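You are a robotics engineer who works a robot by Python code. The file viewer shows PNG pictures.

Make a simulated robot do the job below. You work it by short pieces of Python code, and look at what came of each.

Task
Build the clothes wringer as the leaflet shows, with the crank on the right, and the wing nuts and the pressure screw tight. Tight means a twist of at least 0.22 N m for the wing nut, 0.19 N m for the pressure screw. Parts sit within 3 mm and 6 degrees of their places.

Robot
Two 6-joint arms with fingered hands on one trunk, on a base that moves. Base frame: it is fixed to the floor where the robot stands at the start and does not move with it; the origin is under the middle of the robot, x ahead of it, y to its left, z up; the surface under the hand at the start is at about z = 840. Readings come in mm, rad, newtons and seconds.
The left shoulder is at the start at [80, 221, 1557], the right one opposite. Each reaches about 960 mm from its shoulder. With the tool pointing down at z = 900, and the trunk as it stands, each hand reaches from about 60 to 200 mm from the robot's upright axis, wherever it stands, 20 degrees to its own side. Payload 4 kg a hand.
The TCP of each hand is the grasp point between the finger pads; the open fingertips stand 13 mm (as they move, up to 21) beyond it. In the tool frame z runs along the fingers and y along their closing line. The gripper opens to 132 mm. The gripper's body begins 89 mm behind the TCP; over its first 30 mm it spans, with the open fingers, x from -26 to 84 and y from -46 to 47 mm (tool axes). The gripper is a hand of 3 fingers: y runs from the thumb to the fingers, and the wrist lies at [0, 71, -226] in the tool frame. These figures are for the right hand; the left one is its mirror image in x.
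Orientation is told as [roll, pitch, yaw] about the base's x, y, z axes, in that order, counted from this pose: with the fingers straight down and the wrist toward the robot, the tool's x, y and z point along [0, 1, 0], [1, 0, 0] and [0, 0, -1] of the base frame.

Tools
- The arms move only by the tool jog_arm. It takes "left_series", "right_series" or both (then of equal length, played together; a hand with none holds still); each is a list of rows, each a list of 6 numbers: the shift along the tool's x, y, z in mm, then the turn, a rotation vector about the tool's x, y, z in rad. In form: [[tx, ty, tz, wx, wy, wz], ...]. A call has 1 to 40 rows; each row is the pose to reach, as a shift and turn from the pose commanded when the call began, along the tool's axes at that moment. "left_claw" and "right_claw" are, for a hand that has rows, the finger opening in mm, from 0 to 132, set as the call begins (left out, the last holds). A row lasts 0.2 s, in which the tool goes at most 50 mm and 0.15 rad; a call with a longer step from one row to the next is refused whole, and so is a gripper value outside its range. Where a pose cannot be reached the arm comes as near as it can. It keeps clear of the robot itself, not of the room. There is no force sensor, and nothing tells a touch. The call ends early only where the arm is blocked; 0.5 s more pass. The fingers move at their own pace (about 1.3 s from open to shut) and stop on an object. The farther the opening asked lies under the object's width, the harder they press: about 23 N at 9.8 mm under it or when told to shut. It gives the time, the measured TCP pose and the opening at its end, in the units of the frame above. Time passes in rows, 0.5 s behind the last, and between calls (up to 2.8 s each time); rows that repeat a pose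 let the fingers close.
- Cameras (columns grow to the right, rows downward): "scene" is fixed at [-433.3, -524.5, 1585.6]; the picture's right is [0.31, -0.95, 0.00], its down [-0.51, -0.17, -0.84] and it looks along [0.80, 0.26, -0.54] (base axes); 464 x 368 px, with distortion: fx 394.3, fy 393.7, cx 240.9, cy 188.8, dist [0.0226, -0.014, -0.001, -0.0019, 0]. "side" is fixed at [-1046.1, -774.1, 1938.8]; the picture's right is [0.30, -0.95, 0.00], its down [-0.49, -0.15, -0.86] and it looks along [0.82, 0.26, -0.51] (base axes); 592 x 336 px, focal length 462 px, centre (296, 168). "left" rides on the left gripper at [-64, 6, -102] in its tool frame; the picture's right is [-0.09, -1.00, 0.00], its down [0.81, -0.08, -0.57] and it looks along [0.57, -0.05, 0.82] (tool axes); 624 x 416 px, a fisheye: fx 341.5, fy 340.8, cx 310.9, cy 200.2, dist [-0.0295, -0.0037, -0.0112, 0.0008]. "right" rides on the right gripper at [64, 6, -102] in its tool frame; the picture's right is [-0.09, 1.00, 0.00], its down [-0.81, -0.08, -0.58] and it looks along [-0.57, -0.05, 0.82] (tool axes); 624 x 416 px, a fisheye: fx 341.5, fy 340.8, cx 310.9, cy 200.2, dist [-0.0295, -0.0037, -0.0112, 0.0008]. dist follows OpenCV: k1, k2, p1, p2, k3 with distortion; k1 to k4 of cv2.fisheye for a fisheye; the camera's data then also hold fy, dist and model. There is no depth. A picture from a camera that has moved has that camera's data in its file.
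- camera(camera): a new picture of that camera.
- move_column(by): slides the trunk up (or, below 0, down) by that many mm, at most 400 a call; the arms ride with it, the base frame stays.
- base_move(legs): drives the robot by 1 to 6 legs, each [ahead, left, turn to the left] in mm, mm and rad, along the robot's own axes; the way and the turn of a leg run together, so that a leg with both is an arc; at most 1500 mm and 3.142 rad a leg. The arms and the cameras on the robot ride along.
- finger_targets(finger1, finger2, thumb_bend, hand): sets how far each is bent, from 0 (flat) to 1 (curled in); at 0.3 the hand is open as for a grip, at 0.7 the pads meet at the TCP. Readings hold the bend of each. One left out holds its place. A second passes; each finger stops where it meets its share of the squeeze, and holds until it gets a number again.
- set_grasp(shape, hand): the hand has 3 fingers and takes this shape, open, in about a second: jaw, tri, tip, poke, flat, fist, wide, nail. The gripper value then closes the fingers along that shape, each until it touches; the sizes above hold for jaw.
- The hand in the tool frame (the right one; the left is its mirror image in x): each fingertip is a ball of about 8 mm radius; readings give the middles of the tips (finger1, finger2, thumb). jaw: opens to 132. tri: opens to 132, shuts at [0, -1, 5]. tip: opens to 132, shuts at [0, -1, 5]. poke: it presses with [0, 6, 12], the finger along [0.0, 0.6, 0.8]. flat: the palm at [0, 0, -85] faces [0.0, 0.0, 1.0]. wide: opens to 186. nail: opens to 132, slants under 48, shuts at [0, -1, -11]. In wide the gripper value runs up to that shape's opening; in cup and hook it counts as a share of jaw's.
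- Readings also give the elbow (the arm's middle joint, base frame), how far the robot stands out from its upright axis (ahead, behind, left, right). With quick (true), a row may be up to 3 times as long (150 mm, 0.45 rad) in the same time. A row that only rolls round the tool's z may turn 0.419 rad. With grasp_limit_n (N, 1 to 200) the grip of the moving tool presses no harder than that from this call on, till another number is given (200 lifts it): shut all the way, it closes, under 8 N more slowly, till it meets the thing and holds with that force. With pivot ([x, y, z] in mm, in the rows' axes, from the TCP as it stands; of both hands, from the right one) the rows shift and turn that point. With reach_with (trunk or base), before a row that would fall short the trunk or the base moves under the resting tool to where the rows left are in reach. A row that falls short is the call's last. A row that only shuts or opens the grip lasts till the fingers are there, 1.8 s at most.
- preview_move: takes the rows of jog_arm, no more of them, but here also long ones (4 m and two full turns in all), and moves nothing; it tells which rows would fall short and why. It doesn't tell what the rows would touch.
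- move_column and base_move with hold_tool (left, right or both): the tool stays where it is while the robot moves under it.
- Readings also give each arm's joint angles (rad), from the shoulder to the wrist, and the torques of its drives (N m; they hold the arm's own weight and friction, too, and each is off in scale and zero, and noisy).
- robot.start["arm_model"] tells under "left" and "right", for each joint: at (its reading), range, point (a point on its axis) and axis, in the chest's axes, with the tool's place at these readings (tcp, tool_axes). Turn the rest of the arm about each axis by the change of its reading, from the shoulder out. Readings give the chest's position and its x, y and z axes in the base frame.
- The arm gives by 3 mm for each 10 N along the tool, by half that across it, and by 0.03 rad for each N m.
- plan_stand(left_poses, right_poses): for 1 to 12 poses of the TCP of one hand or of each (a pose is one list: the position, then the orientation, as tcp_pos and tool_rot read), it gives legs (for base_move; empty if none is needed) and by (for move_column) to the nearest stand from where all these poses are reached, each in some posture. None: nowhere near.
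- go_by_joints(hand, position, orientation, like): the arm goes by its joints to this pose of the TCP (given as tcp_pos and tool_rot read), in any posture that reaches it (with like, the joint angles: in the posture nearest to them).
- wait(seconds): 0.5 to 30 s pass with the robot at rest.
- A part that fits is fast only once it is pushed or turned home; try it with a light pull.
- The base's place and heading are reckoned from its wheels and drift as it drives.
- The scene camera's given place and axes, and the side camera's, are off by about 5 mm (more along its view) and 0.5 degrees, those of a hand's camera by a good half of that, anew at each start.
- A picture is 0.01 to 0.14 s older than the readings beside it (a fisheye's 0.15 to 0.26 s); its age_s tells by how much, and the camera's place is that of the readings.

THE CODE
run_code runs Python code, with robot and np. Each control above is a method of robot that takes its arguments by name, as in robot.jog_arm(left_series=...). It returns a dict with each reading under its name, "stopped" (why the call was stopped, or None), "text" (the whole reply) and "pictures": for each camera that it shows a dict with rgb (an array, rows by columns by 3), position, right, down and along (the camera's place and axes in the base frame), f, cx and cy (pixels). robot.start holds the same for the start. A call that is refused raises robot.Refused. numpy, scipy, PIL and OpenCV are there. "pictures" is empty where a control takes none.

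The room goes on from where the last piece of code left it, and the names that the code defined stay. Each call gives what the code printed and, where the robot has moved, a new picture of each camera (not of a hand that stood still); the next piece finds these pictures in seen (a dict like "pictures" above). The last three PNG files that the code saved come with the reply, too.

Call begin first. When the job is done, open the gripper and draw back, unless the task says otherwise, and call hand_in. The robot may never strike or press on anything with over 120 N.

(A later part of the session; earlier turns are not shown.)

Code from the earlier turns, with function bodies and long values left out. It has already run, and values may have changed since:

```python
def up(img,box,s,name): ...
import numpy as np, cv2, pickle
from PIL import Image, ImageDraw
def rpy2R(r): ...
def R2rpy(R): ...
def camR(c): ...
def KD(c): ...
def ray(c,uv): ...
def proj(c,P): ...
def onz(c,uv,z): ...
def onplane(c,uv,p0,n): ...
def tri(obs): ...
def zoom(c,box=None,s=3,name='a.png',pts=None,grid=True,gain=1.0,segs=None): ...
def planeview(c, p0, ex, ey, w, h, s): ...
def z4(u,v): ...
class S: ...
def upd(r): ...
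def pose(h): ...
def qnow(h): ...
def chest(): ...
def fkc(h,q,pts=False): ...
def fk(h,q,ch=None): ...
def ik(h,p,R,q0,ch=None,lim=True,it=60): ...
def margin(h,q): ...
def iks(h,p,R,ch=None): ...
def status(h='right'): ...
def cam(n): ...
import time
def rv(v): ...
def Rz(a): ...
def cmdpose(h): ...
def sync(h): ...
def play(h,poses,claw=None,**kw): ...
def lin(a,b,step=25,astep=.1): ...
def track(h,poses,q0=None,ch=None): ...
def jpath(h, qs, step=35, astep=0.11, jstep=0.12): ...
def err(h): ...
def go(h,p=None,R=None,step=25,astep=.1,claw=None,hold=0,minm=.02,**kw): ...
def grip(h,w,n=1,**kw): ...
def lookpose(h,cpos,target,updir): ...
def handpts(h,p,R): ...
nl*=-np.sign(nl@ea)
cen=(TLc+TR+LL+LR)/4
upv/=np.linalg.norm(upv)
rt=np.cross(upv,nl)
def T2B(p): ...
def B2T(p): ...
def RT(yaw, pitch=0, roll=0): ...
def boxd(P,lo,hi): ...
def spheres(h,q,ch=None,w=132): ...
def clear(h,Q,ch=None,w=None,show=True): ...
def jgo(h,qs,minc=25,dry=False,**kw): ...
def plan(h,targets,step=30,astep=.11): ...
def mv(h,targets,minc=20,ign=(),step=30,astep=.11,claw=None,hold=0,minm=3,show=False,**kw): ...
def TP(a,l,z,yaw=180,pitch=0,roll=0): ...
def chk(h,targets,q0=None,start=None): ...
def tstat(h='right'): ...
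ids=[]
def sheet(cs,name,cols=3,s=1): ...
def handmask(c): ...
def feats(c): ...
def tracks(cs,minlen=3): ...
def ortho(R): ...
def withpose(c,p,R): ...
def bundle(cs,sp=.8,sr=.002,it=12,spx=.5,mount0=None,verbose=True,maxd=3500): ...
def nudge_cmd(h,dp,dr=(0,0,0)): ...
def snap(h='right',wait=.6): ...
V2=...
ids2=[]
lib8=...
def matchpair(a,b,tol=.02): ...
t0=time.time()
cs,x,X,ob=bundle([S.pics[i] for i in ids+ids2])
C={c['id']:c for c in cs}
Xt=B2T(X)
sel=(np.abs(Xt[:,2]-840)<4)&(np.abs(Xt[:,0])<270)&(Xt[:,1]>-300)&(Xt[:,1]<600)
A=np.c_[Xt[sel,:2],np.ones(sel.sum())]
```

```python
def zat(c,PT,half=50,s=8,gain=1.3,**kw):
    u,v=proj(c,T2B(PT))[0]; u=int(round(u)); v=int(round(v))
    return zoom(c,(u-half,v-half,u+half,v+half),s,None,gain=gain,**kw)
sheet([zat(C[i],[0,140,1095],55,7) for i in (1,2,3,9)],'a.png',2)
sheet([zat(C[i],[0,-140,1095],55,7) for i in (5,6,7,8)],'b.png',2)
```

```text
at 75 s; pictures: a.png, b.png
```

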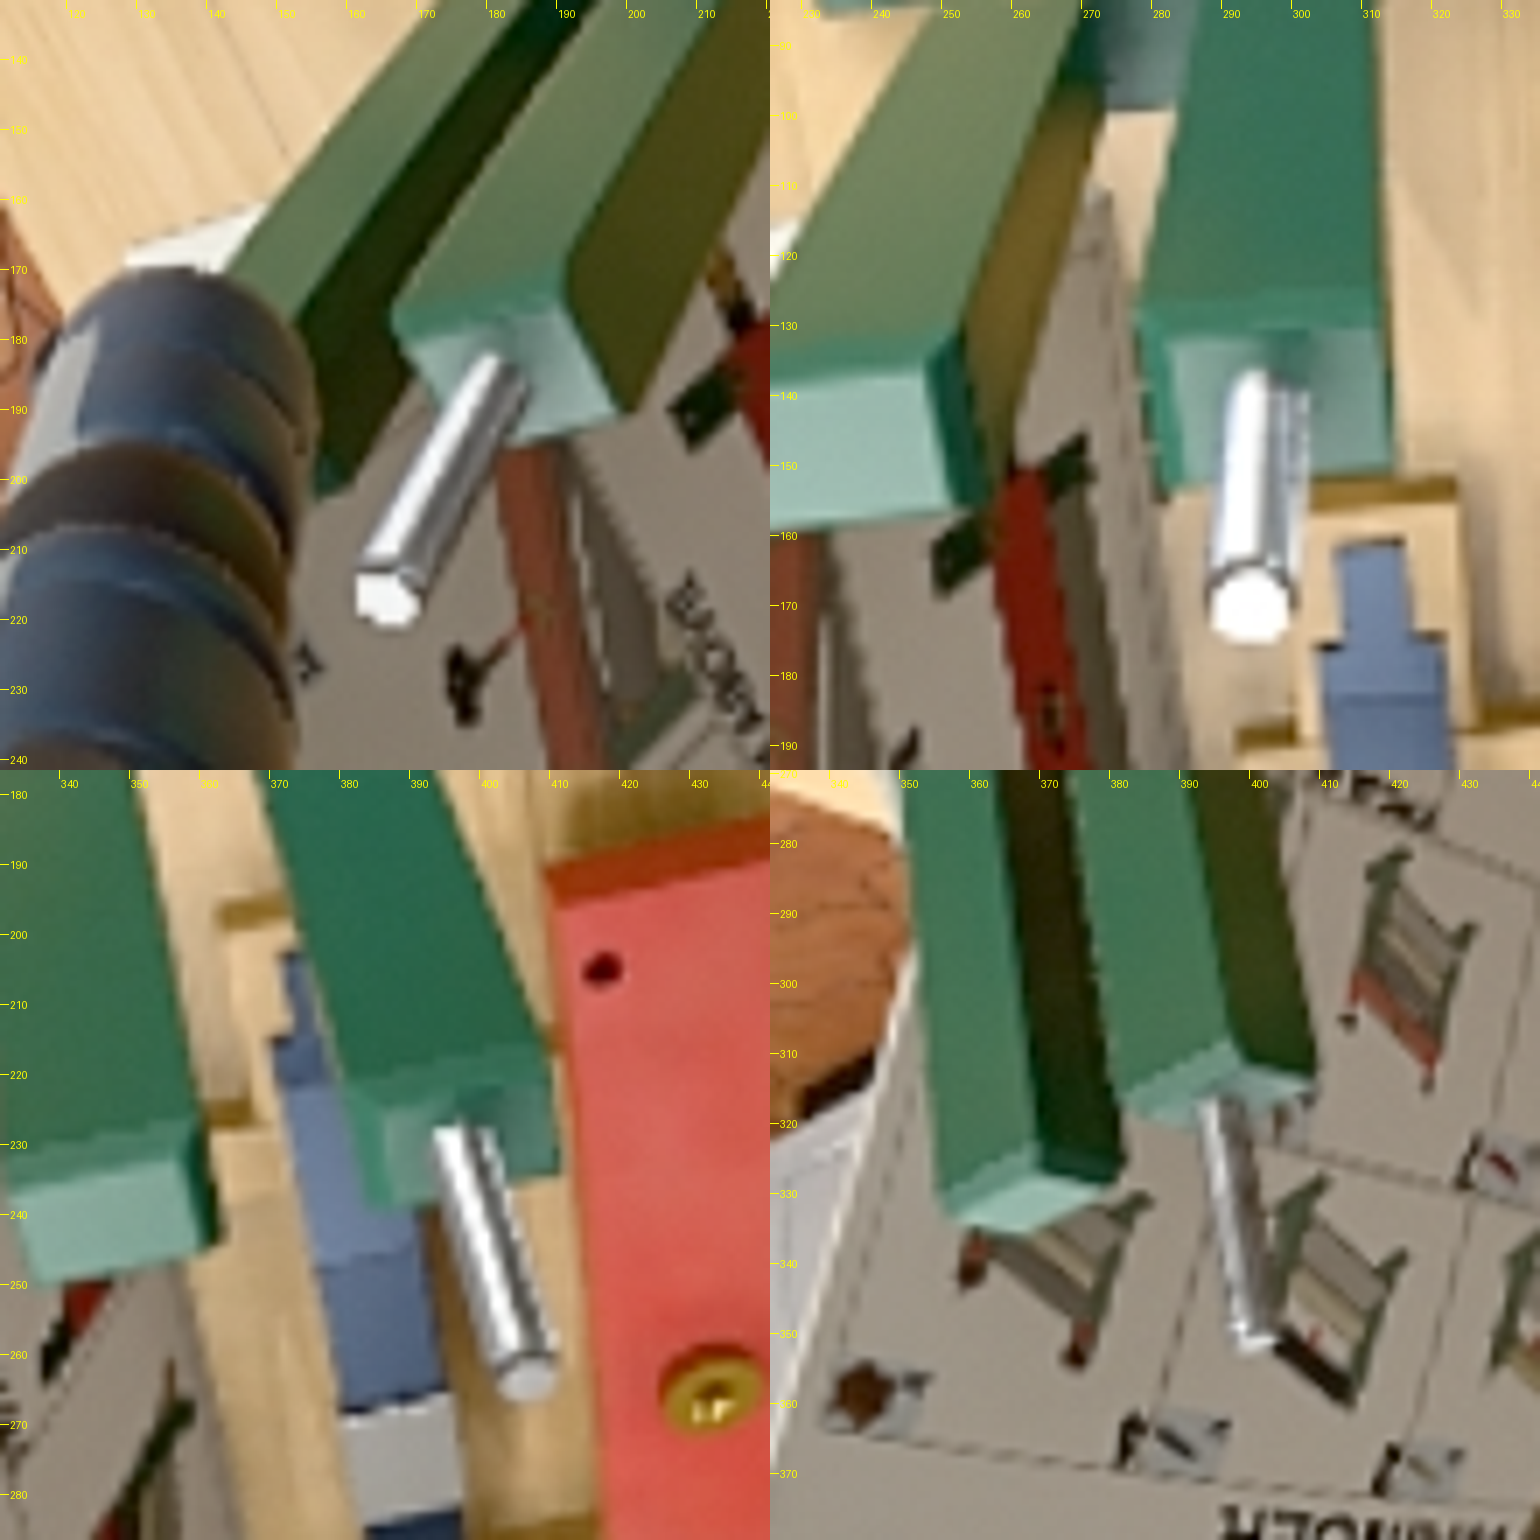

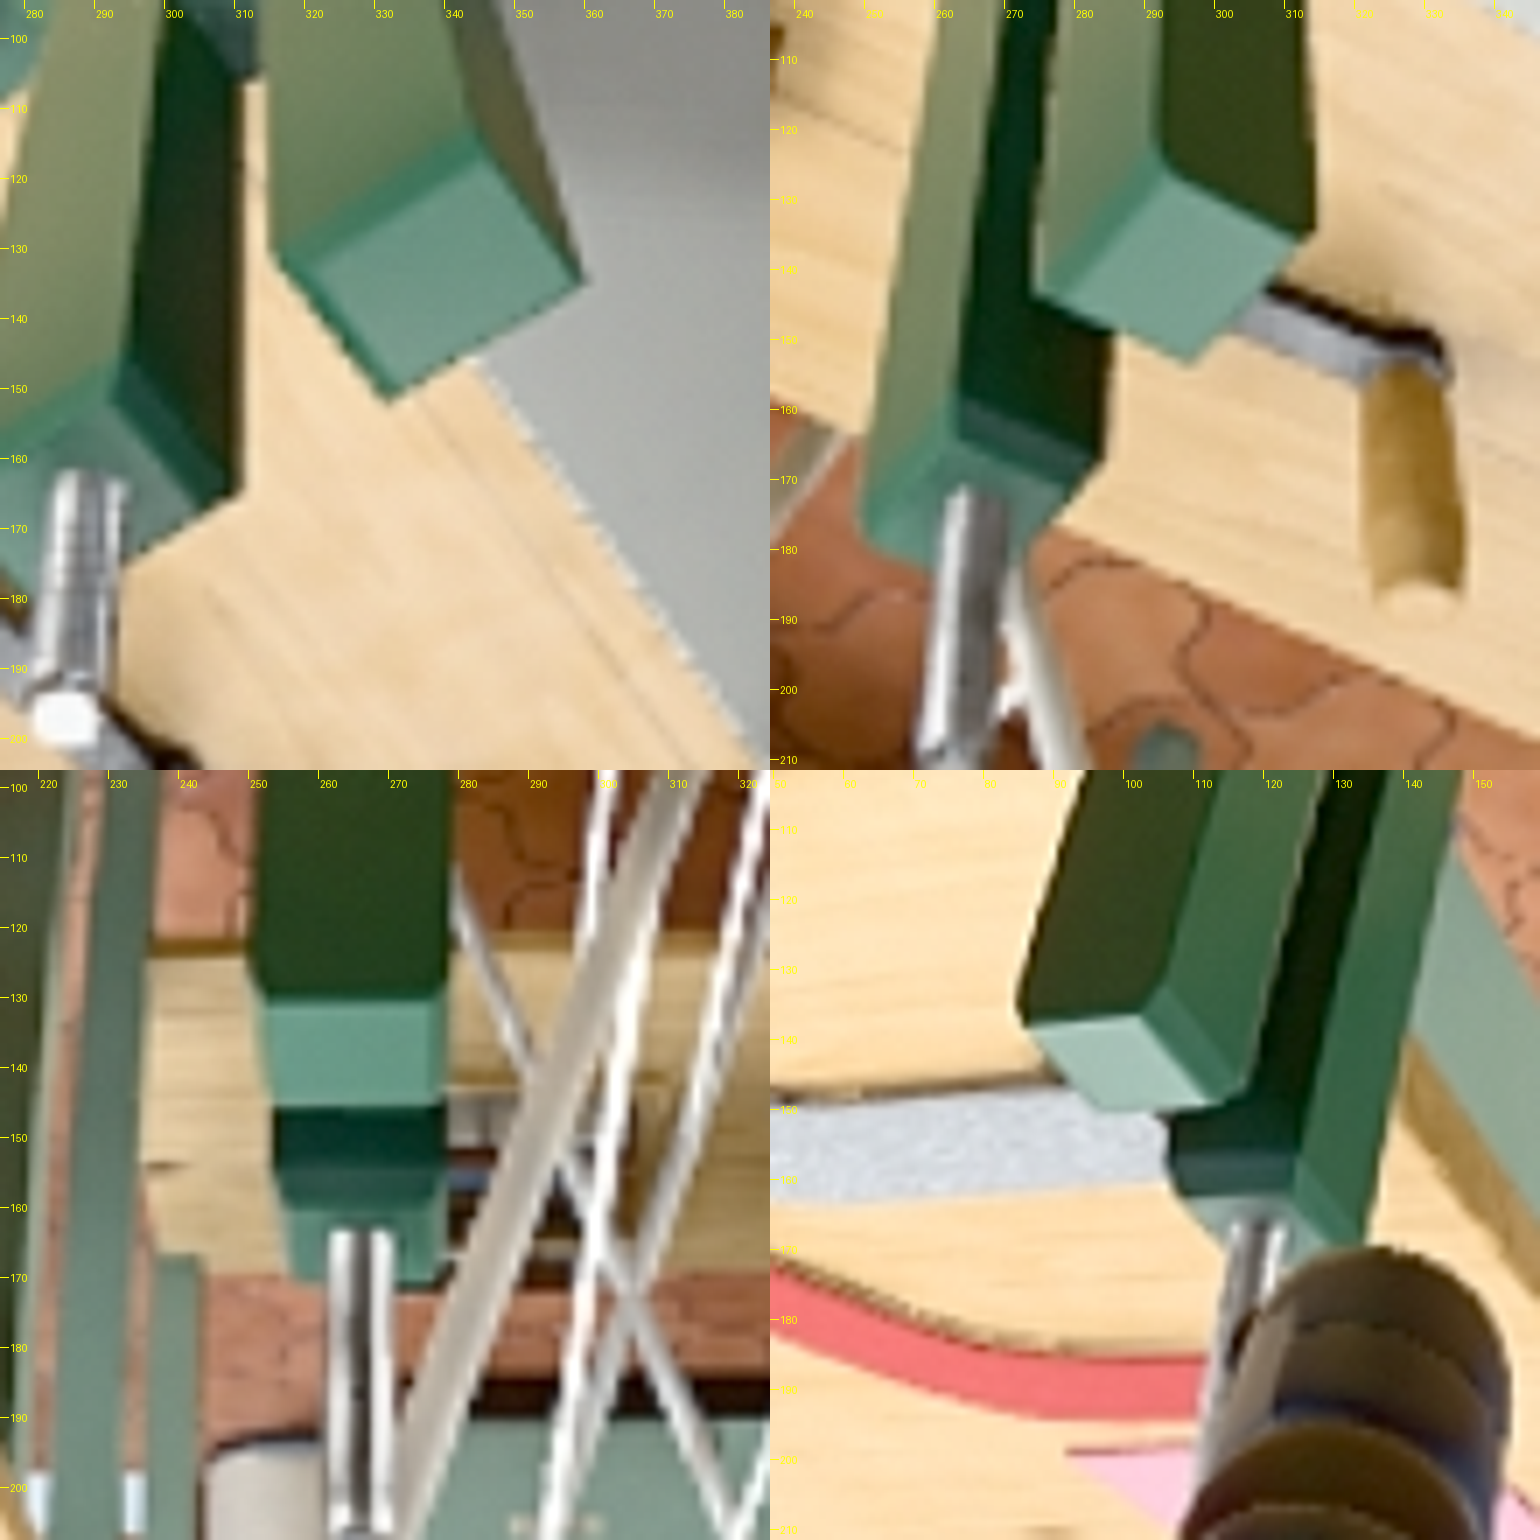

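```python
lib9=r'''
from scipy.spatial import ConvexHull
from scipy.ndimage import map_coordinates
def box(lo,hi): return np.array([[x,y,z] for x in (lo[0],hi[0]) for y in (lo[1],hi[1]) for z in (lo[2],hi[2])],float)
def hull_edges(V):
    H=ConvexHull(V); E={}
    for s,eq in zip(H.simplices,H.equations):
        for i in range(3): E.setdefault(tuple(sorted((s[i],s[(i+1)%3]))),[]).append(eq[:3])
    return [e for e,n in E.items() if n[0]@n[1]<.97],H.equations
def cylaxes(p0,p1):
    a=(p1-p0)/np.linalg.norm(p1-p0); k=np.array([0.31,0.52,0.8]); u=np.cross(a,k); u/=np.linalg.norm(u); return a,u,np.cross(a,u)
def prim_pts(pr,cp,spec):
    # spec: list of (kind,key,t array) -> points and tangents
    P=[];T=[]
    for kind,key,t in spec:
        if kind=='e':
            a,b=pr[1][key[0]],pr[1][key[1]]; P.append(a+(b-a)*t[:,None]); T.append(np.tile((b-a)/np.linalg.norm(b-a),(len(t),1)))
        else:
            p0,p1,r=pr[1],pr[2],pr[3]; a,u,v=cylaxes(p0,p1)
            if kind=='s':
                d=cp-p0; d=d-a*(d@a); D=np.linalg.norm(d); d=d/D; c=min(r/D,1); n=d*c+key*np.cross(a,d)*np.sqrt(1-c*c)
                P.append(p0+(p1-p0)*t[:,None]+n*r); T.append(np.tile(a,(len(t),1)))
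            else:
                an=t*2*np.pi; P.append((p0,p1)[key]+r*(np.cos(an)[:,None]*u+np.sin(an)[:,None]*v)); T.append(-np.sin(an)[:,None]*u+np.cos(an)[:,None]*v)
    return np.vstack(P),np.vstack(T)
def prim_spec(pr,ds):
    tt=lambda L,m=.08:np.linspace(min(m,1.5/L) if L>4 else .3,1-(min(m,1.5/L) if L>4 else .3),max(2,min(40,int(L/ds))))
    if pr[0]=='poly':
        ed=pr[2]['edges'] if len(pr)>2 and 'edges' in pr[2] else hull_edges(pr[1])[0]
        return [('e',e,tt(np.linalg.norm(pr[1][e[0]]-pr[1][e[1]]),.2)) for e in ed]
    L=np.linalg.norm(pr[2]-pr[1]); n=max(16,min(48,int(6.3*pr[3]/ds))); o=pr[4] if len(pr)>4 else {}
    return [('s',k,tt(L,.2)) for k in (-1,1) if o.get('sil',True)]+[('c',k,np.arange(n)/n) for k in o.get('rims',(0,1))]
def occluded(prims,cp,P,eps=.35):
    D=P-cp; occ=np.zeros(len(P),bool)
    for pr in prims:
        if isinstance(pr[-1],dict) and pr[-1].get('hollow'): continue
        if pr[0]=='poly': eq=ConvexHull(pr[1]).equations
        else:
            a,u,v=cylaxes(pr[1],pr[2]); an=np.arange(32)*np.pi/16; N=np.cos(an)[:,None]*u+np.sin(an)[:,None]*v
            eq=np.vstack([np.c_[N,-N@pr[1]-pr[3]*.995],np.r_[a,-a@pr[2]],np.r_[-a,a@pr[1]]])
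        num=-(eq[:,:3]@cp+eq[:,3]+eps); den=D@eq[:,:3].T
        with np.errstate(divide='ignore',invalid='ignore'): t=num/den
        t0=np.where(den<0,t,0).max(1); t1=np.where(den>0,t,1).min(1); occ|=np.minimum(t1,1)>np.maximum(t0,0)
    return occ
def xf(prims,R,t):
    out=[]
    for pr in prims:
        if pr[0]=='poly': out.append(('poly',pr[1]@R.T+t)+tuple(pr[2:]))
        else: out.append(('cyl',R@np.array(pr[1],float)+t,R@np.array(pr[2],float)+t)+tuple(pr[3:]))
    return out
def inT(prims): return xf(prims,Rz(S.TH),S.FC)
def cyl(p0,p1,r,**o): return ('cyl',np.array(p0,float),np.array(p1,float),r,o)
def visible(c,prims,ds,occl=(),usemask=True):
    specs=[prim_spec(pr,ds) if not(isinstance(pr[-1],dict) and pr[-1].get('nofit')) else None for pr in prims]
    PT=[prim_pts(pr,c['position'],s) for pr,s in zip(prims,specs) if s]
    P=np.vstack([a for a,b in PT]); T=np.vstack([b for a,b in PT])
    uv=proj(c,P); H,W=c['rgb'].shape[:2]
    ok=(uv[:,0]>4)&(uv[:,0]<W-5)&(uv[:,1]>4)&(uv[:,1]<H-5)&~occluded(list(prims)+list(occl),c['position'],P)
    if 'hand' in c and usemask:
        m=handmask(c); ok&=m[np.clip(uv[:,1],0,H-1).astype(int),np.clip(uv[:,0],0,W-1).astype(int)]>0
    t=proj(c,P+T*.2)-uv; t/=np.maximum(np.linalg.norm(t,axis=1),1e-9)[:,None]
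    return specs,uv,np.c_[-t[:,1],t[:,0]],ok
def findedge(c,uv,n,R,thr=5):
    s=np.arange(-R-1,R+1.01,.25); t=np.c_[n[:,1],-n[:,0]]
    if 'fl' not in c: c['fl']=c['rgb'].astype(np.float32)
    G=0
    for o in (-1,0,1):
        q=uv[:,None]+n[:,None]*s[None,:,None]+o*t[:,None]
        G=G+cv2.remap(c['fl'],q[...,0].astype(np.float32),q[...,1].astype(np.float32),cv2.INTER_CUBIC)/3
    g=np.linalg.norm(G[:,4:]-G[:,:-4],axis=2); s=s[2:-2]
    pk=np.zeros_like(g,bool); pk[:,1:-1]=(g[:,1:-1]>=g[:,:-2])&(g[:,1:-1]>g[:,2:])
    sc=np.sqrt(g)*np.exp(-.5*(s/(R*.7))**2)*pk*(g>thr); j=np.clip(sc.argmax(1),1,len(s)-2); i=np.arange(len(j))
    a,b,d=g[i,j-1],g[i,j],g[i,j+1]; off=np.clip(.5*(a-d)/np.minimum(a-2*b+d,-1e-6),-1,1)*.25
    return s[j]+off,sc[i,j]>0,b
def fit(model,par,free,cs,Rs=(5,3,2,1.5),ds=3,occl=(),prior=None,verbose=True,usemask=True,thr=5):
    # model(par,c)-> primitives in base frame
    par=dict(par); p_init=dict(par)
    for R in Rs:
        data=[]
        for c in cs:
            prims=model(par,c); specs,uv,n,ok=visible(c,prims,ds,occl,usemask)
            idx=np.where(ok)[0]
            if len(idx)<2: continue
            o,f,g=findedge(c,uv[idx],n[idx],R,thr); idx=idx[f]
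            data.append((c,specs,idx,uv[idx]+n[idx]*o[f][:,None],n[idx],np.minimum(g[f]/25,1)**.5))
        def res(x):
            p=dict(par); p.update(zip(free,x)); out=[]
            for c,specs,idx,tg,n,w in data:
                P=np.vstack([prim_pts(pr,c['position'],s)[0] for pr,s in zip(model(p,c),specs) if s])[idx]
                out.append(np.einsum('ij,ij->i',proj(c,P)-tg,n)*w)
            return np.concatenate(out)
        x=np.array([par[k] for k in free],float); x0=np.array([p_init[k] for k in free],float)
        ps=np.array([(prior or {}).get(k,20) for k in free],float)
        r0=res(x); J=np.array([(res(x+.05*e)-r0)/.05 for e in np.eye(len(x))]).T; dx=np.zeros(len(x))
        for k in range(12):
            r=r0+J@dx; w=1/(1+(r/(R*.25))**2); H=(J*w[:,None]).T@J/.25+np.diag(1/ps**2)
            dx=np.linalg.solve(H,-(J*w[:,None]).T@r0/.25-(x-x0)/ps**2)
        par.update(zip(free,(x+dx).tolist()))
    if verbose:
        sd=np.sqrt(np.diag(np.linalg.inv(H)))
        print('n',len(r),'med',round(float(np.median(np.abs(r))),2),' '.join('%s=%.2f(%.2f)'%(k,par[k],s) for k,s in zip(free,sd)))
    return par
def over(c,prims,box=None,s=3,name=None,gain=1.3,occl=(),ds=1.5,half=None,at=None,usemask=False,col=(0,255,255)):
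    specs,uv,n,ok=visible(c,prims,ds,occl,usemask)
    if at is not None:
        u,v=np.round(proj(c,at)[0]); box=(u-half,v-half,u+half,v+half)
    if box is None: box=(0,0,c['rgb'].shape[1],c['rgb'].shape[0])
    box=[int(b) for b in box]
    im=zoom(c,box,s,None,gain=gain); d=ImageDraw.Draw(im)
    for u,v in uv[ok]:
        x,y=(u+.5-box[0])*s-.5,(v+.5-box[1])*s-.5; d.rectangle([x-.5,y-.5,x+.5,y+.5],fill=col)
    if name: im.save(name)
    return im
def triT(obs):
    P,r=tri([(C[i] if not isinstance(i,dict) else i,uv) for i,uv in obs]); print(B2T(P),r); return B2T(P)
'''
open('lib9.py','w').write(lib9); exec(lib9)
triT([(1,(166,217.3)),(2,(294,170.3)),(3,(406.9,263.6)),(9,(401,351.4))])
print('left near post top corners')
triT([(1,(190.3,176.7)),(2,(312,130)),(3,(408,221))]); triT([(1,(199.5,190.7)),(2,(314.7,150.5)),(3,(410,234))])
print('left far post top corner near slot'); triT([(2,(247.5,136)),(3,(356,231))])
print('right near post top corners')
triT([(5,(344.7,117)),(6,(293,126)),(7,(252,130.5)),(8,(86,138))]); triT([(5,(360.5,135)),(6,(312,135.5)),(7,(277,130.3)),(8,(102.5,136.5))]);triT([(5,(332,152)),(6,(296,153.8)),(7,(277,145.5)),(8,(112,149.7))])
```

```text
[  -8.89  146.24 1126.39] [[-0.3, -0.3], [-0.1, 0.1], [0.1, 0.2], [0.2, -0.1]]
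left near post top corners
[ -19.43  139.64 1087.86] [[0.0, -1.1], [-1.1, 1.1], [0.7, 0.0]]
[ -20.08  154.74 1086.7 ] [[0.1, 0.1], [-0.8, 0.1], [0.5, -0.3]]
left far post top corner near slot
[  23.55  139.71 1085.62] [[-0.3, 0.2], [0.2, -0.2]]
right near post top corners
[ -17.96 -151.77 1086.88] [[0.1, 0.3], [-0.5, 0.4], [0.5, -0.3], [-0.6, -0.3]]
[ -19.3  -135.58 1087.66] [[-0.7, 0.6], [0.8, 0.5], [-0.2, -0.3], [-0.7, -0.4]]
[   2.07 -135.72 1087.54] [[0.7, -0.5], [-0.2, 0.4], [-0.8, 0.0], [0.7, 0.0]]
at 75 s; pictures: none, as the robot has not moved
```

```python
def frame_local(p):
    pr=[]
    for sl in (1,-1):
        lc=sl*p['L']
        for sa in (1,-1):
            V=[[sa*a,lc+s*p['T'],z] for a in (p['S'],p['W']) for s in (-1,1) for z in (p['zs'],p['zt']-p['chz'])]
            V+=[[sa*a,lc+s*(p['T']-p['ch']),p['zt']] for a in (p['S']+p['ch2'],p['W']) for s in (-1,1)]
            ed=[(0,1),(2,3),(4,5),(6,7),(8,9),(10,11),(8,10),(9,11),(1,3),(1,5),(3,7)]
            pr.append(('poly',np.array(V,float),{'edges':ed}))
        pr.append(('poly',box([-p['S'],lc-p['T'],900],[p['S'],lc+p['T'],p['zs']]),{'edges':[(1,5),(3,7)]}))
        k='L' if sl>0 else 'R'
        pr.append(cyl([-sl*p['sa'],lc,p['zt']],[-sl*p['sa'],lc,p['zst']],p['sr'],rims=(1,)))
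    return pr
def frame_model(p,c=None): return inT(xf(frame_local(p),Rz(p['th']),np.array([p['ca'],p['cl'],p.get('dz',0)])))
FP=dict(ca=12.5,cl=1.7,th=0,L=145.5,T=10,S=8.5,W=32,zt=1087,ch=2,ch2=2,chz=5,zs=965,sa=21,zst=1126,sr=4)
fv=[C[i] for i in (1,2,3,4,5,6,7,8,9,19)]
t0=time.time()
FP=fit(frame_model,FP,['ca','cl','th','L','zt','zs'],fv,Rs=(6,4,3))
FP=fit(frame_model,FP,list(FP),fv,Rs=(3,2,1.5,1.5)); print(time.time()-t0)
M=frame_model(FP)
sheet([over(C[i],M,s=4,at=T2B([12,l,1050]),half=90) for i,l in ((2,145),(4,145),(9,145),(5,-145),(6,-145),(8,-145))],'a.png',3)
```

```text
n 4154 med 0.32 ca=12.11(0.02) cl=1.41(0.01) th=0.34(0.01) L=144.81(0.01) zt=1088.54(0.04) zs=960.06(0.15)
n 4085 med 0.25 ca=11.98(0.02) cl=1.37(0.02) th=0.31(0.01) L=144.84(0.01) T=10.02(0.02) S=8.48(0.02) W=31.73(0.02) zt=1088.17(0.05) ch=2.24(0.05) ch2=3.16(0.07) chz=3.91(0.08) zs=959.98(0.17) sa=20.59(0.05) zst=1126.41(0.08) sr=3.45(0.03)
3.8727633953094482
at 75 s; pictures: none, as the robot has not moved
```

View /workdir/runs/start0/a.png

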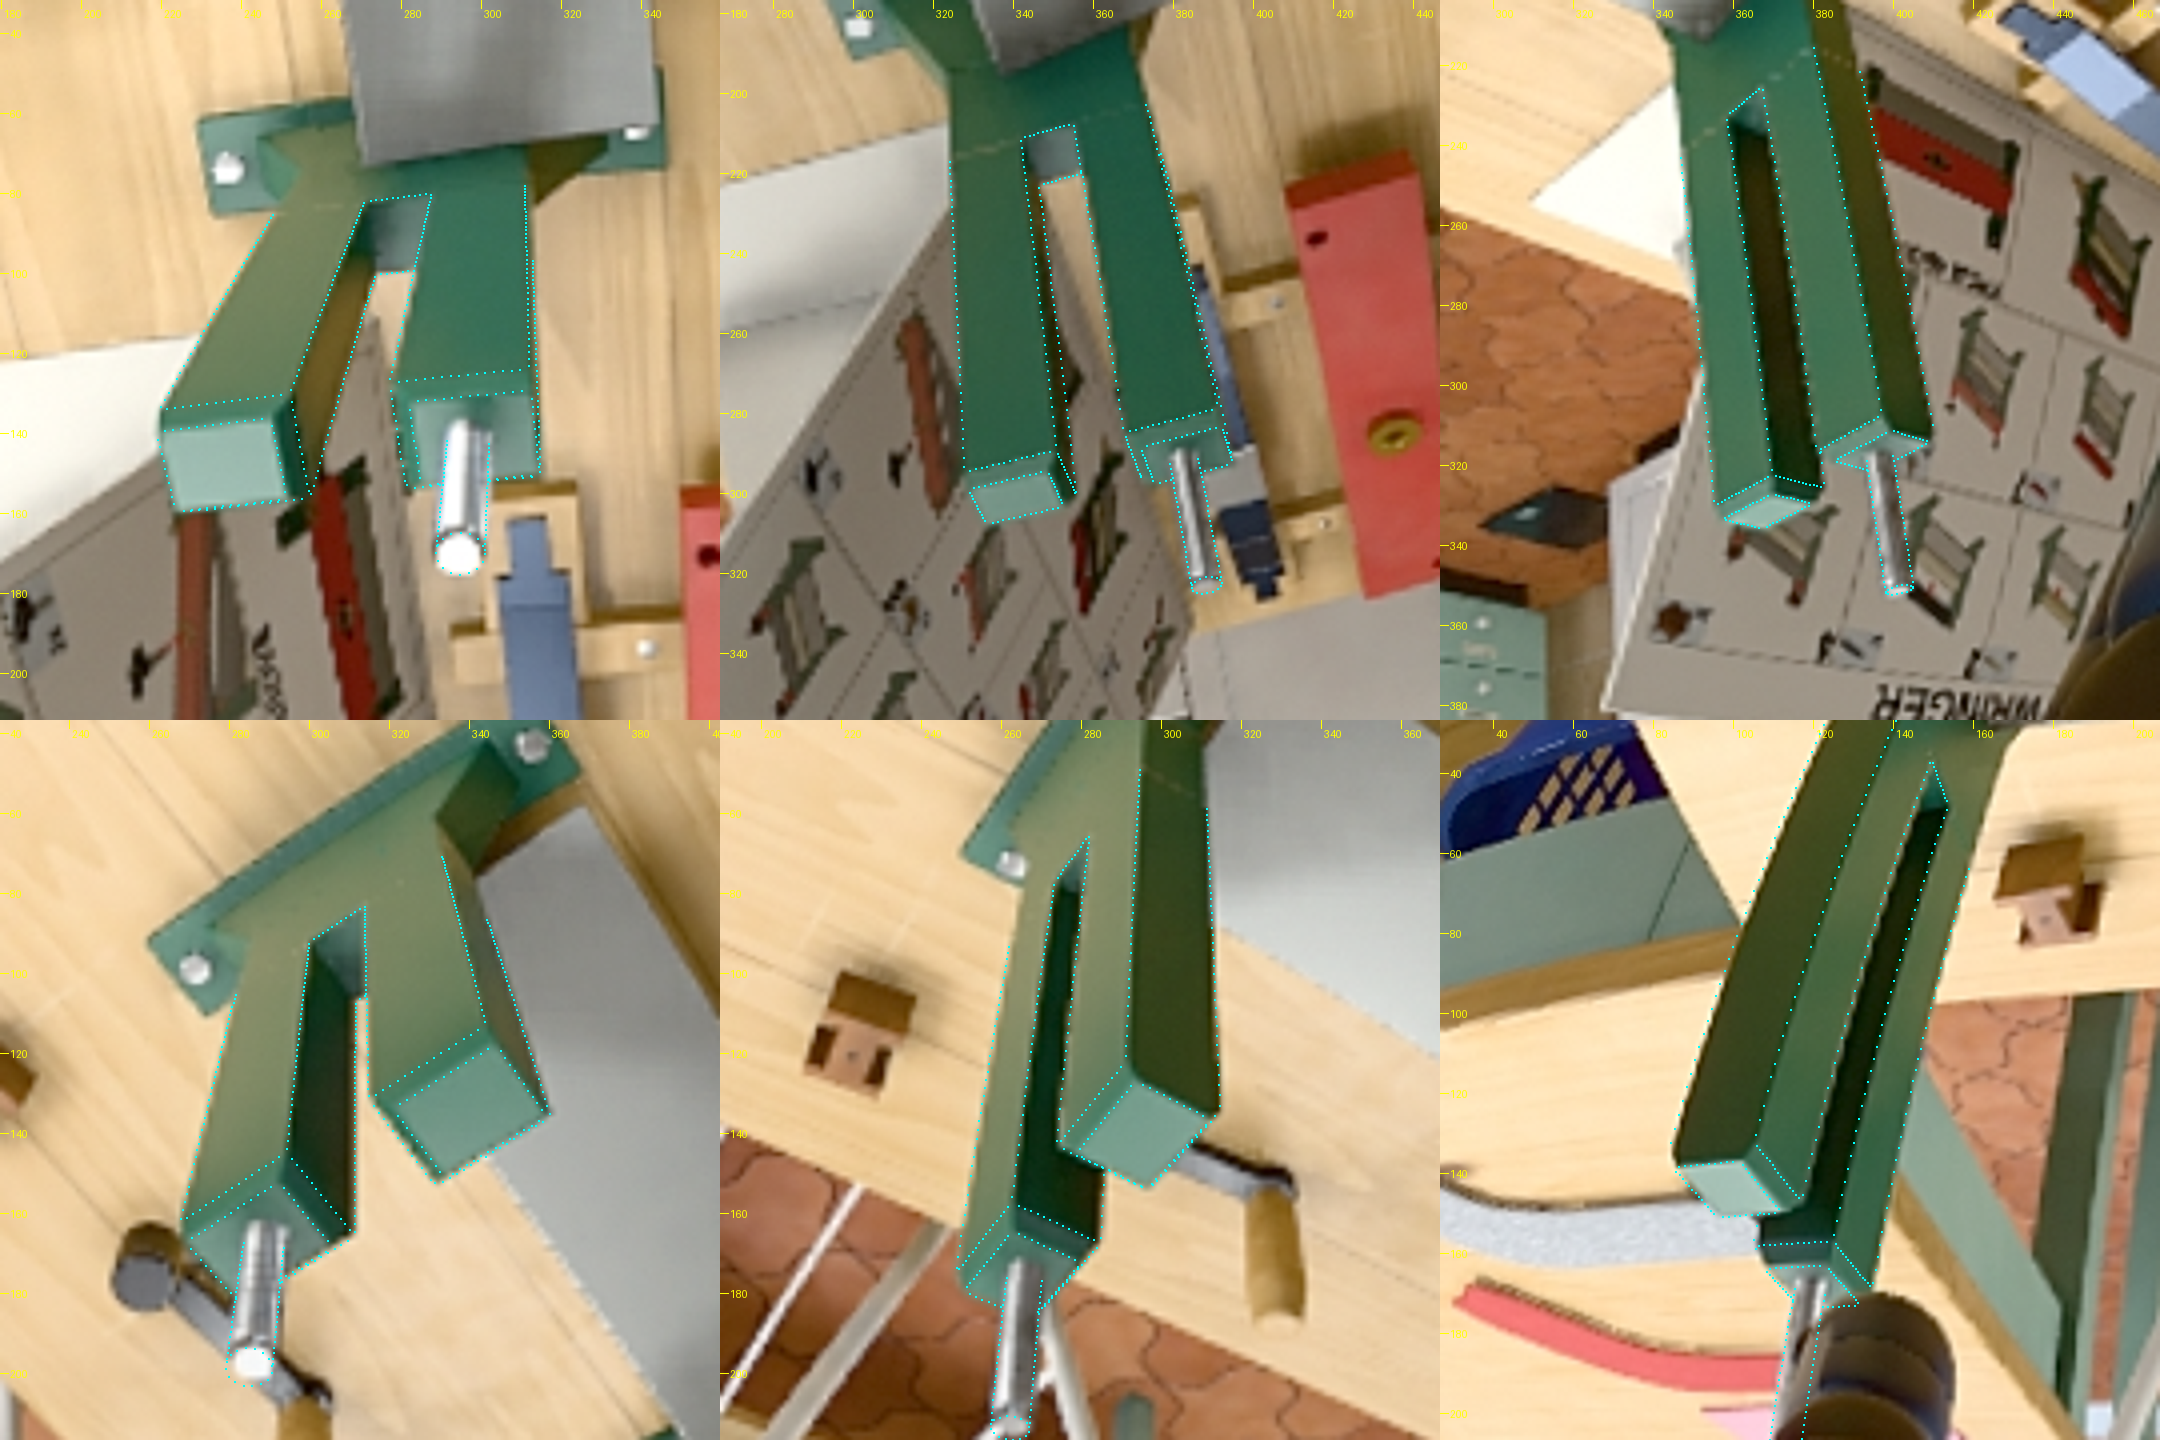

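```python
S.FC=T2B([FP['ca'],FP['cl'],0]); S.TH+=FP['th']; FP.update(ca=0,cl=0,th=0); print(S.FC,S.TH)
S.leaf=(B2T(cen),rt@Rz(S.TH),upv@Rz(S.TH),nl@Rz(S.TH))
sheet([zoom(C[16],(130,30,500,350),2.6,None,gain=1.3),zoom(C[17],(130,0,500,320),2.6,None,gain=1.3)],'a.png',2)
sheet([zoom(C[14],(250,160,430,290),5,None,gain=1.3),zoom(C[15],(200,120,380,250),5,None,gain=1.3),zoom(C[16],(320,30,500,160),5,None,gain=1.3),zoom(C[17],(320,160,500,290),5,None,gain=1.3)],'b.png',2)
```

```text
[ 461.52 -480.56    0.  ] -23.389010258803914
at 75 s; pictures: a.png, b.png
```

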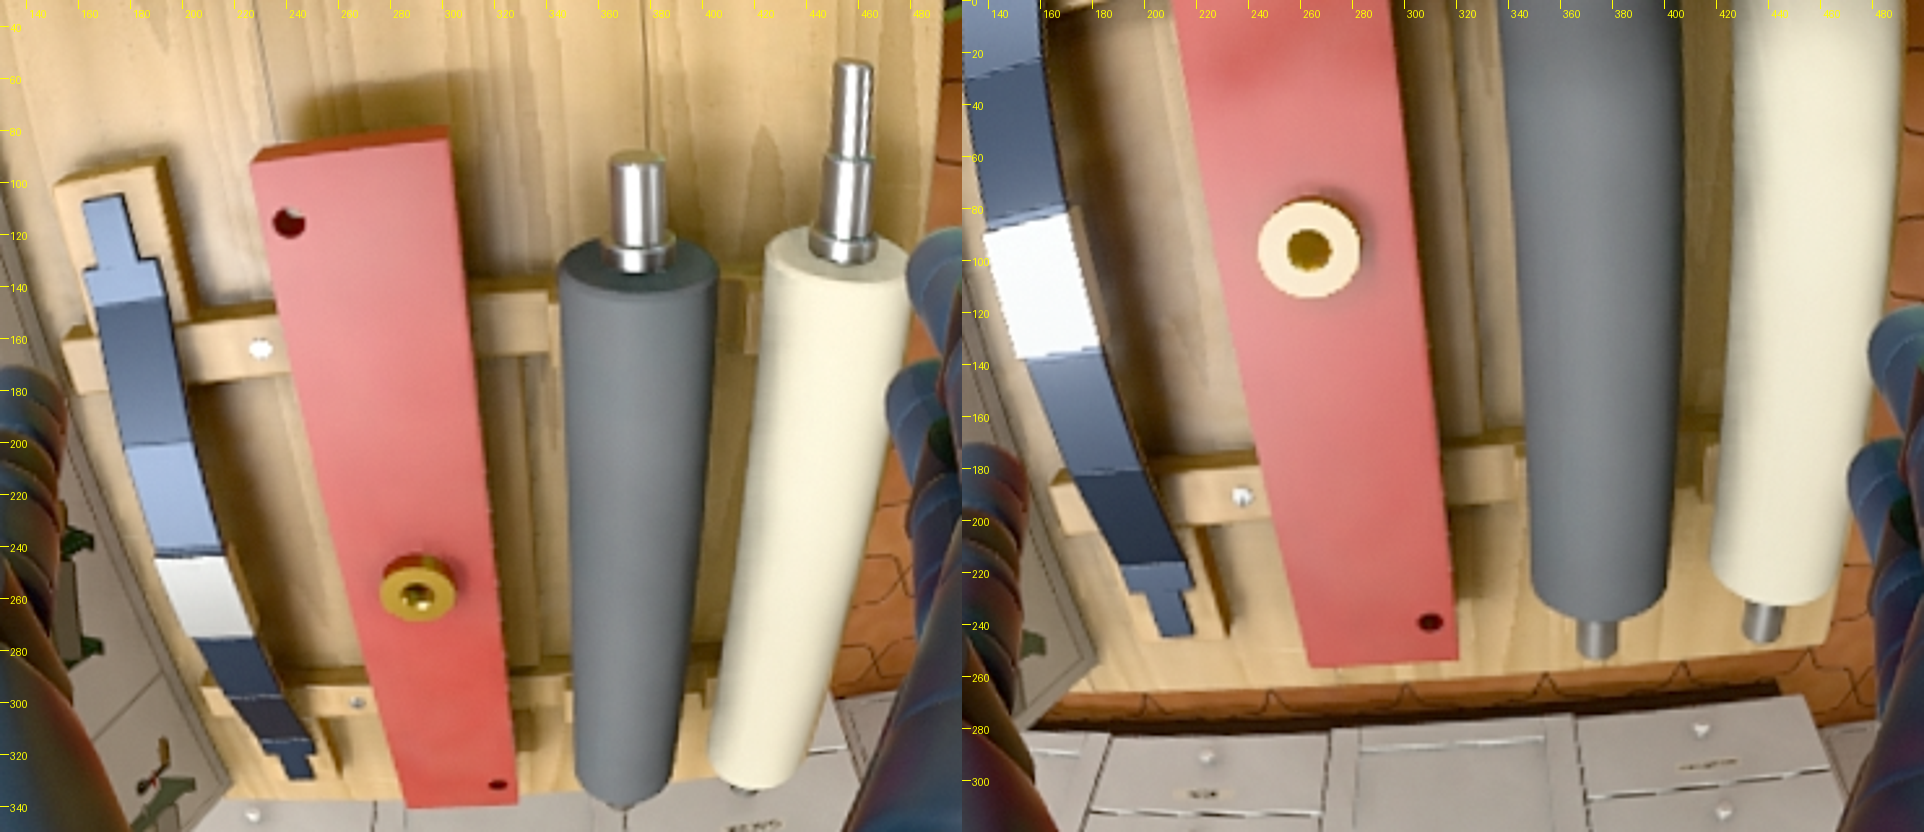

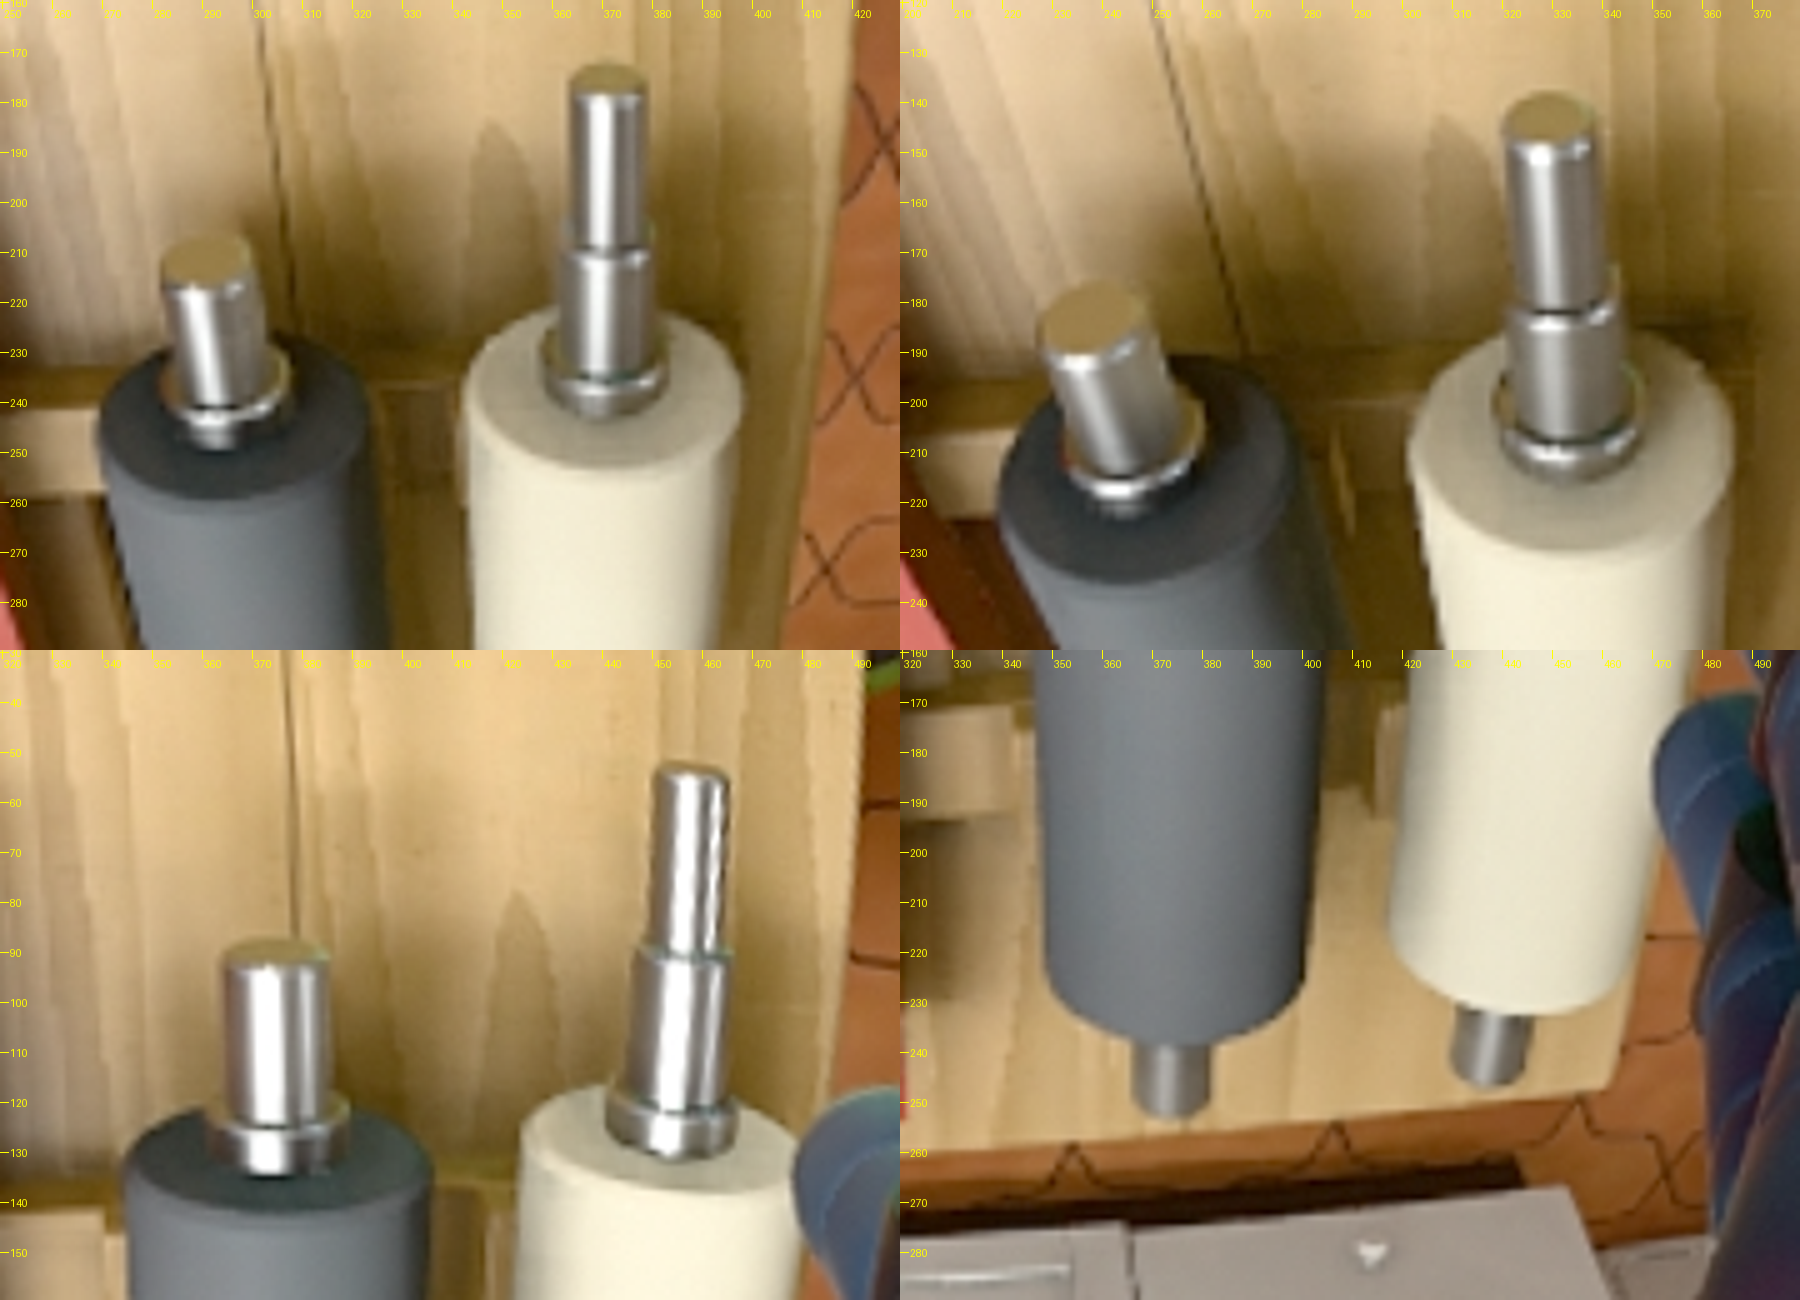

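```python
w1=triT([(14,(371,175)),(15,(329.3,142.5)),(16,(457.7,52.5))]); w2=triT([(14,(369.5,237.5)),(15,(333.5,207.5)),(16,(451,127))])
g1=triT([(14,(291,211.5)),(15,(238.7,182.5)),(16,(374.7,90))]); g2=triT([(14,(296,244.5)),(15,(248,213.5)),(16,(375.5,131.5))])
print('beam'); b1=triT([(16,(241,115.5)),(19,(267,103.5)),(18,(153.5,47))]); b2=triT([(16,(321.5,331.5)),(17,(310,239)),(18,(401.5,209))]); b0=triT([(16,(290.3,258)),(17,(263.3,95.5)),(18,(287,134))])
def place(prims,p):
    R=Rz(p.get('yaw',0))@rv([np.radians(p.get('ta',0)),0,0])@rv([0,np.radians(p.get('tl',0)),0])
    return xf(prims,R,np.array([p['a'],p['l'],p['z']]))
def roller_local(p):
    Y=lambda y:[0,y,0]
    pr=[cyl(Y(-p['hb']),Y(p['hb']),p['rb']),cyl(Y(-p['hc']),Y(p['hc']),p['rc']),cyl(Y(-p['hj']),Y(p['hj']),p['rj'])]
    if 'hx' in p: pr.append(cyl(Y(-p['hx']),Y(-p['hj']),p['rx'],rims=(0,)))
    return pr
def roller_model(p,c=None): return inT(place(roller_local(p),p))
WP=dict(a=w2[0],l=w2[1]+128,z=w2[2],yaw=0,ta=0,hb=128,rb=23,hc=134,rc=10.5,hj=158,rj=8,hx=w2[1]+128-w1[1],rx=6)
GP=dict(a=g2[0],l=g2[1]+128,z=g2[2],yaw=0,ta=0,hb=128,rb=23,hc=134,rc=10.5,hj=g2[1]+128-g1[1],rj=8)
rvw=[C[i] for i in (1,2,13,14,15,16,17,18,19)]
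sheet([over(C[i],roller_model(WP)+roller_model(GP),(200,0,520,360),2.5) for i in (16,17)],'a.png',2)
```

```text
[-247.59  258.69  876.67] [[0.0, -0.2], [-0.0, 0.2], [-0.0, 0.0]]
[-246.53  319.91  877.32] [[-0.2, -0.6], [-1.1, -0.4], [1.2, 1.0]]
[-184.03  287.56  875.62] [[0.3, -0.1], [-0.3, 0.1], [-0.1, 0.1]]
[-183.65  320.01  878.2 ] [[-0.3, -1.1], [0.4, 0.9], [-0.0, 0.3]]
beam
[-83.09 300.02 870.85] [[-0.0, 0.2], [-0.2, -0.1], [0.1, 0.0]]
[-122.73  589.33  871.2 ] [[-0.0, 0.0], [-0.1, 0.1], [-0.0, -0.2]]
[-102.95  444.56  878.2 ] [[0.0, 0.0], [-0.2, 0.1], [0.0, -0.2]]
at 75 s; pictures: a.png
```

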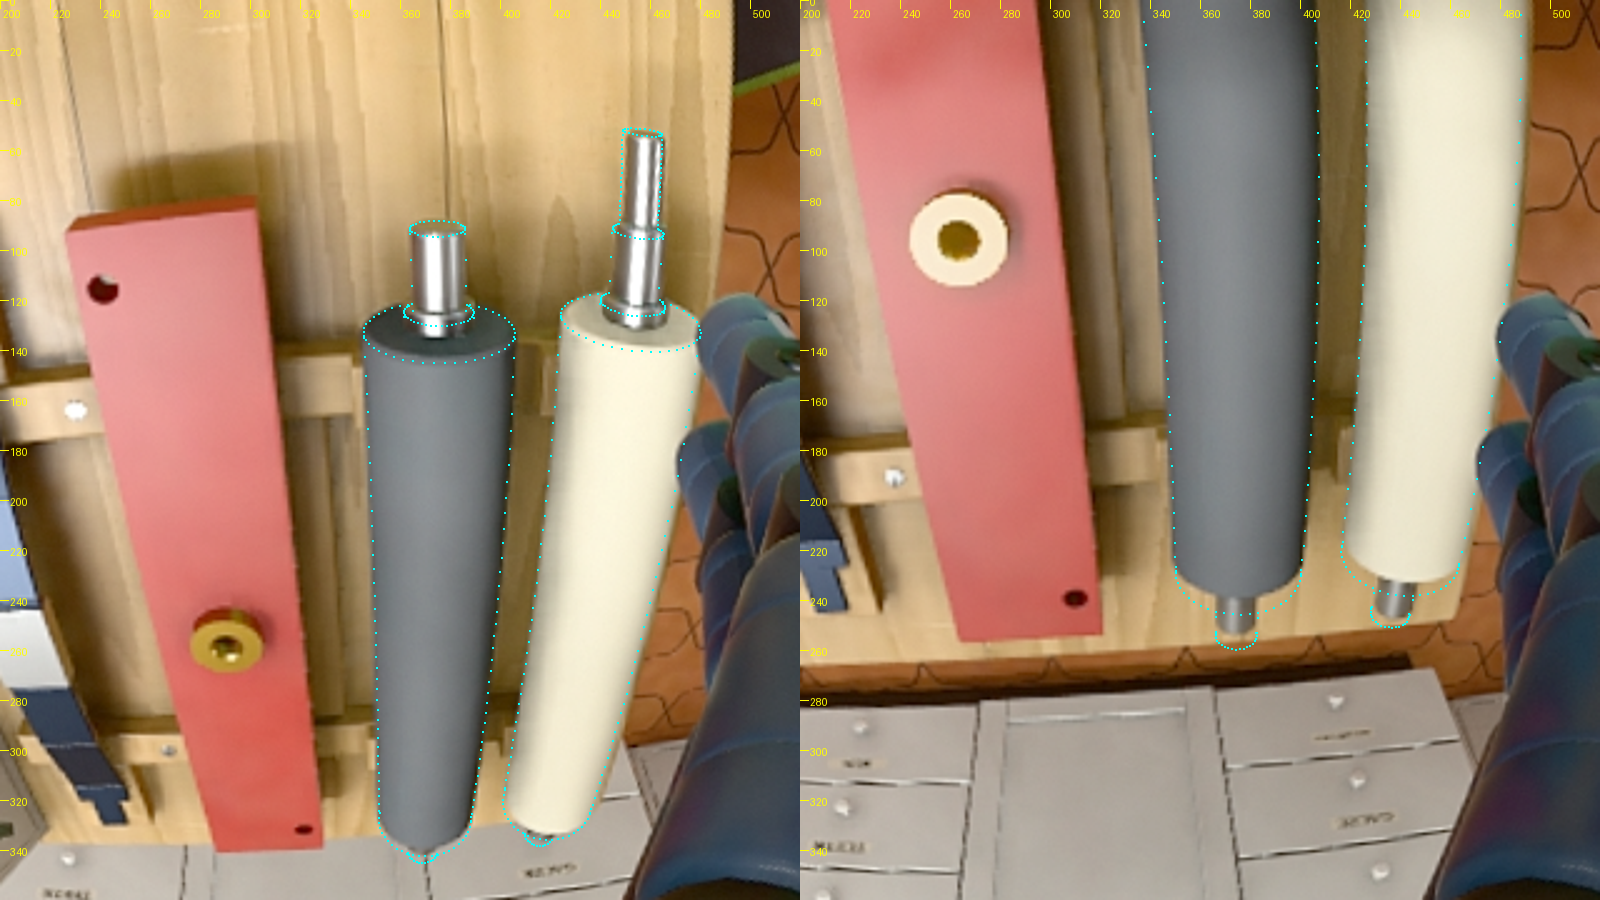

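```python
WP.update(l=444.6,z=876.5,hb=125,hc=132,hj=157,hx=186,a=-247); GP.update(l=444.6,z=876.5,hb=125,hc=132,hj=157)
WP=fit(roller_model,WP,list(WP),rvw,Rs=(3,2,1.5,1.5),occl=roller_model(GP))
GP=fit(roller_model,GP,list(GP),rvw,Rs=(3,2,1.5,1.5),occl=roller_model(WP))
def beam_local(p):
    pr=[('poly',box([-p['hw'],-p['hl'],-p['t']],[p['hw'],p['hl'],0])),cyl([0,0,0],[0,0,p['bh']],p['br'],rims=(1,)),cyl([0,0,p['bh']-1],[0,0,p['bh']],p['bi'],rims=(1,),sil=False,hollow=True)]
    for s in (1,-1): pr.append(cyl([-s*p['ha'],s*p['hL'],-1],[-s*p['ha'],s*p['hL'],0],p['hr'],rims=(1,),sil=False,hollow=True))
    return pr
def beam_model(p,c=None): return inT(place(beam_local(p),p))
BP=dict(a=-103,l=444.6,z=871,yaw=0,hw=28,hl=162,t=18,bh=7,br=13,bi=5.5,ha=20,hL=145,hr=4.5)
BP=fit(beam_model,BP,list(BP),rvw,Rs=(5,3,2,1.5),occl=roller_model(WP)+roller_model(GP))
sheet([over(C[i],roller_model(WP)+roller_model(GP)+beam_model(BP),(190,0,510,360),2.8) for i in (16,17)],'a.png',2)
```

```text
n 1446 med 0.26 a=-247.29(0.03) l=444.63(0.13) z=877.31(0.10) yaw=0.05(0.01) ta=0.20(0.04) hb=123.69(0.12) rb=23.79(0.03) hc=132.13(0.18) rc=11.09(0.08) hj=157.17(0.16) rj=7.30(0.07) hx=185.43(0.16) rx=5.23(0.05)
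n 1460 med 0.19 a=-183.40(0.02) l=444.62(0.10) z=876.92(0.09) yaw=-0.07(0.01) ta=-0.03(0.04) hb=123.94(0.10) rb=23.93(0.03) hc=132.46(0.14) rc=10.97(0.07) hj=157.32(0.13) rj=7.76(0.06)
n 2169 med 0.17 a=-102.74(0.03) l=444.79(0.05) z=870.67(0.06) yaw=-0.08(0.01) hw=28.94(0.02) hl=164.93(0.05) t=18.09(0.13) bh=7.98(0.08) br=14.10(0.04) bi=6.10(0.06) ha=20.00(0.07) hL=145.00(0.08) hr=4.64(0.05)
at 75 s; pictures: a.png
```

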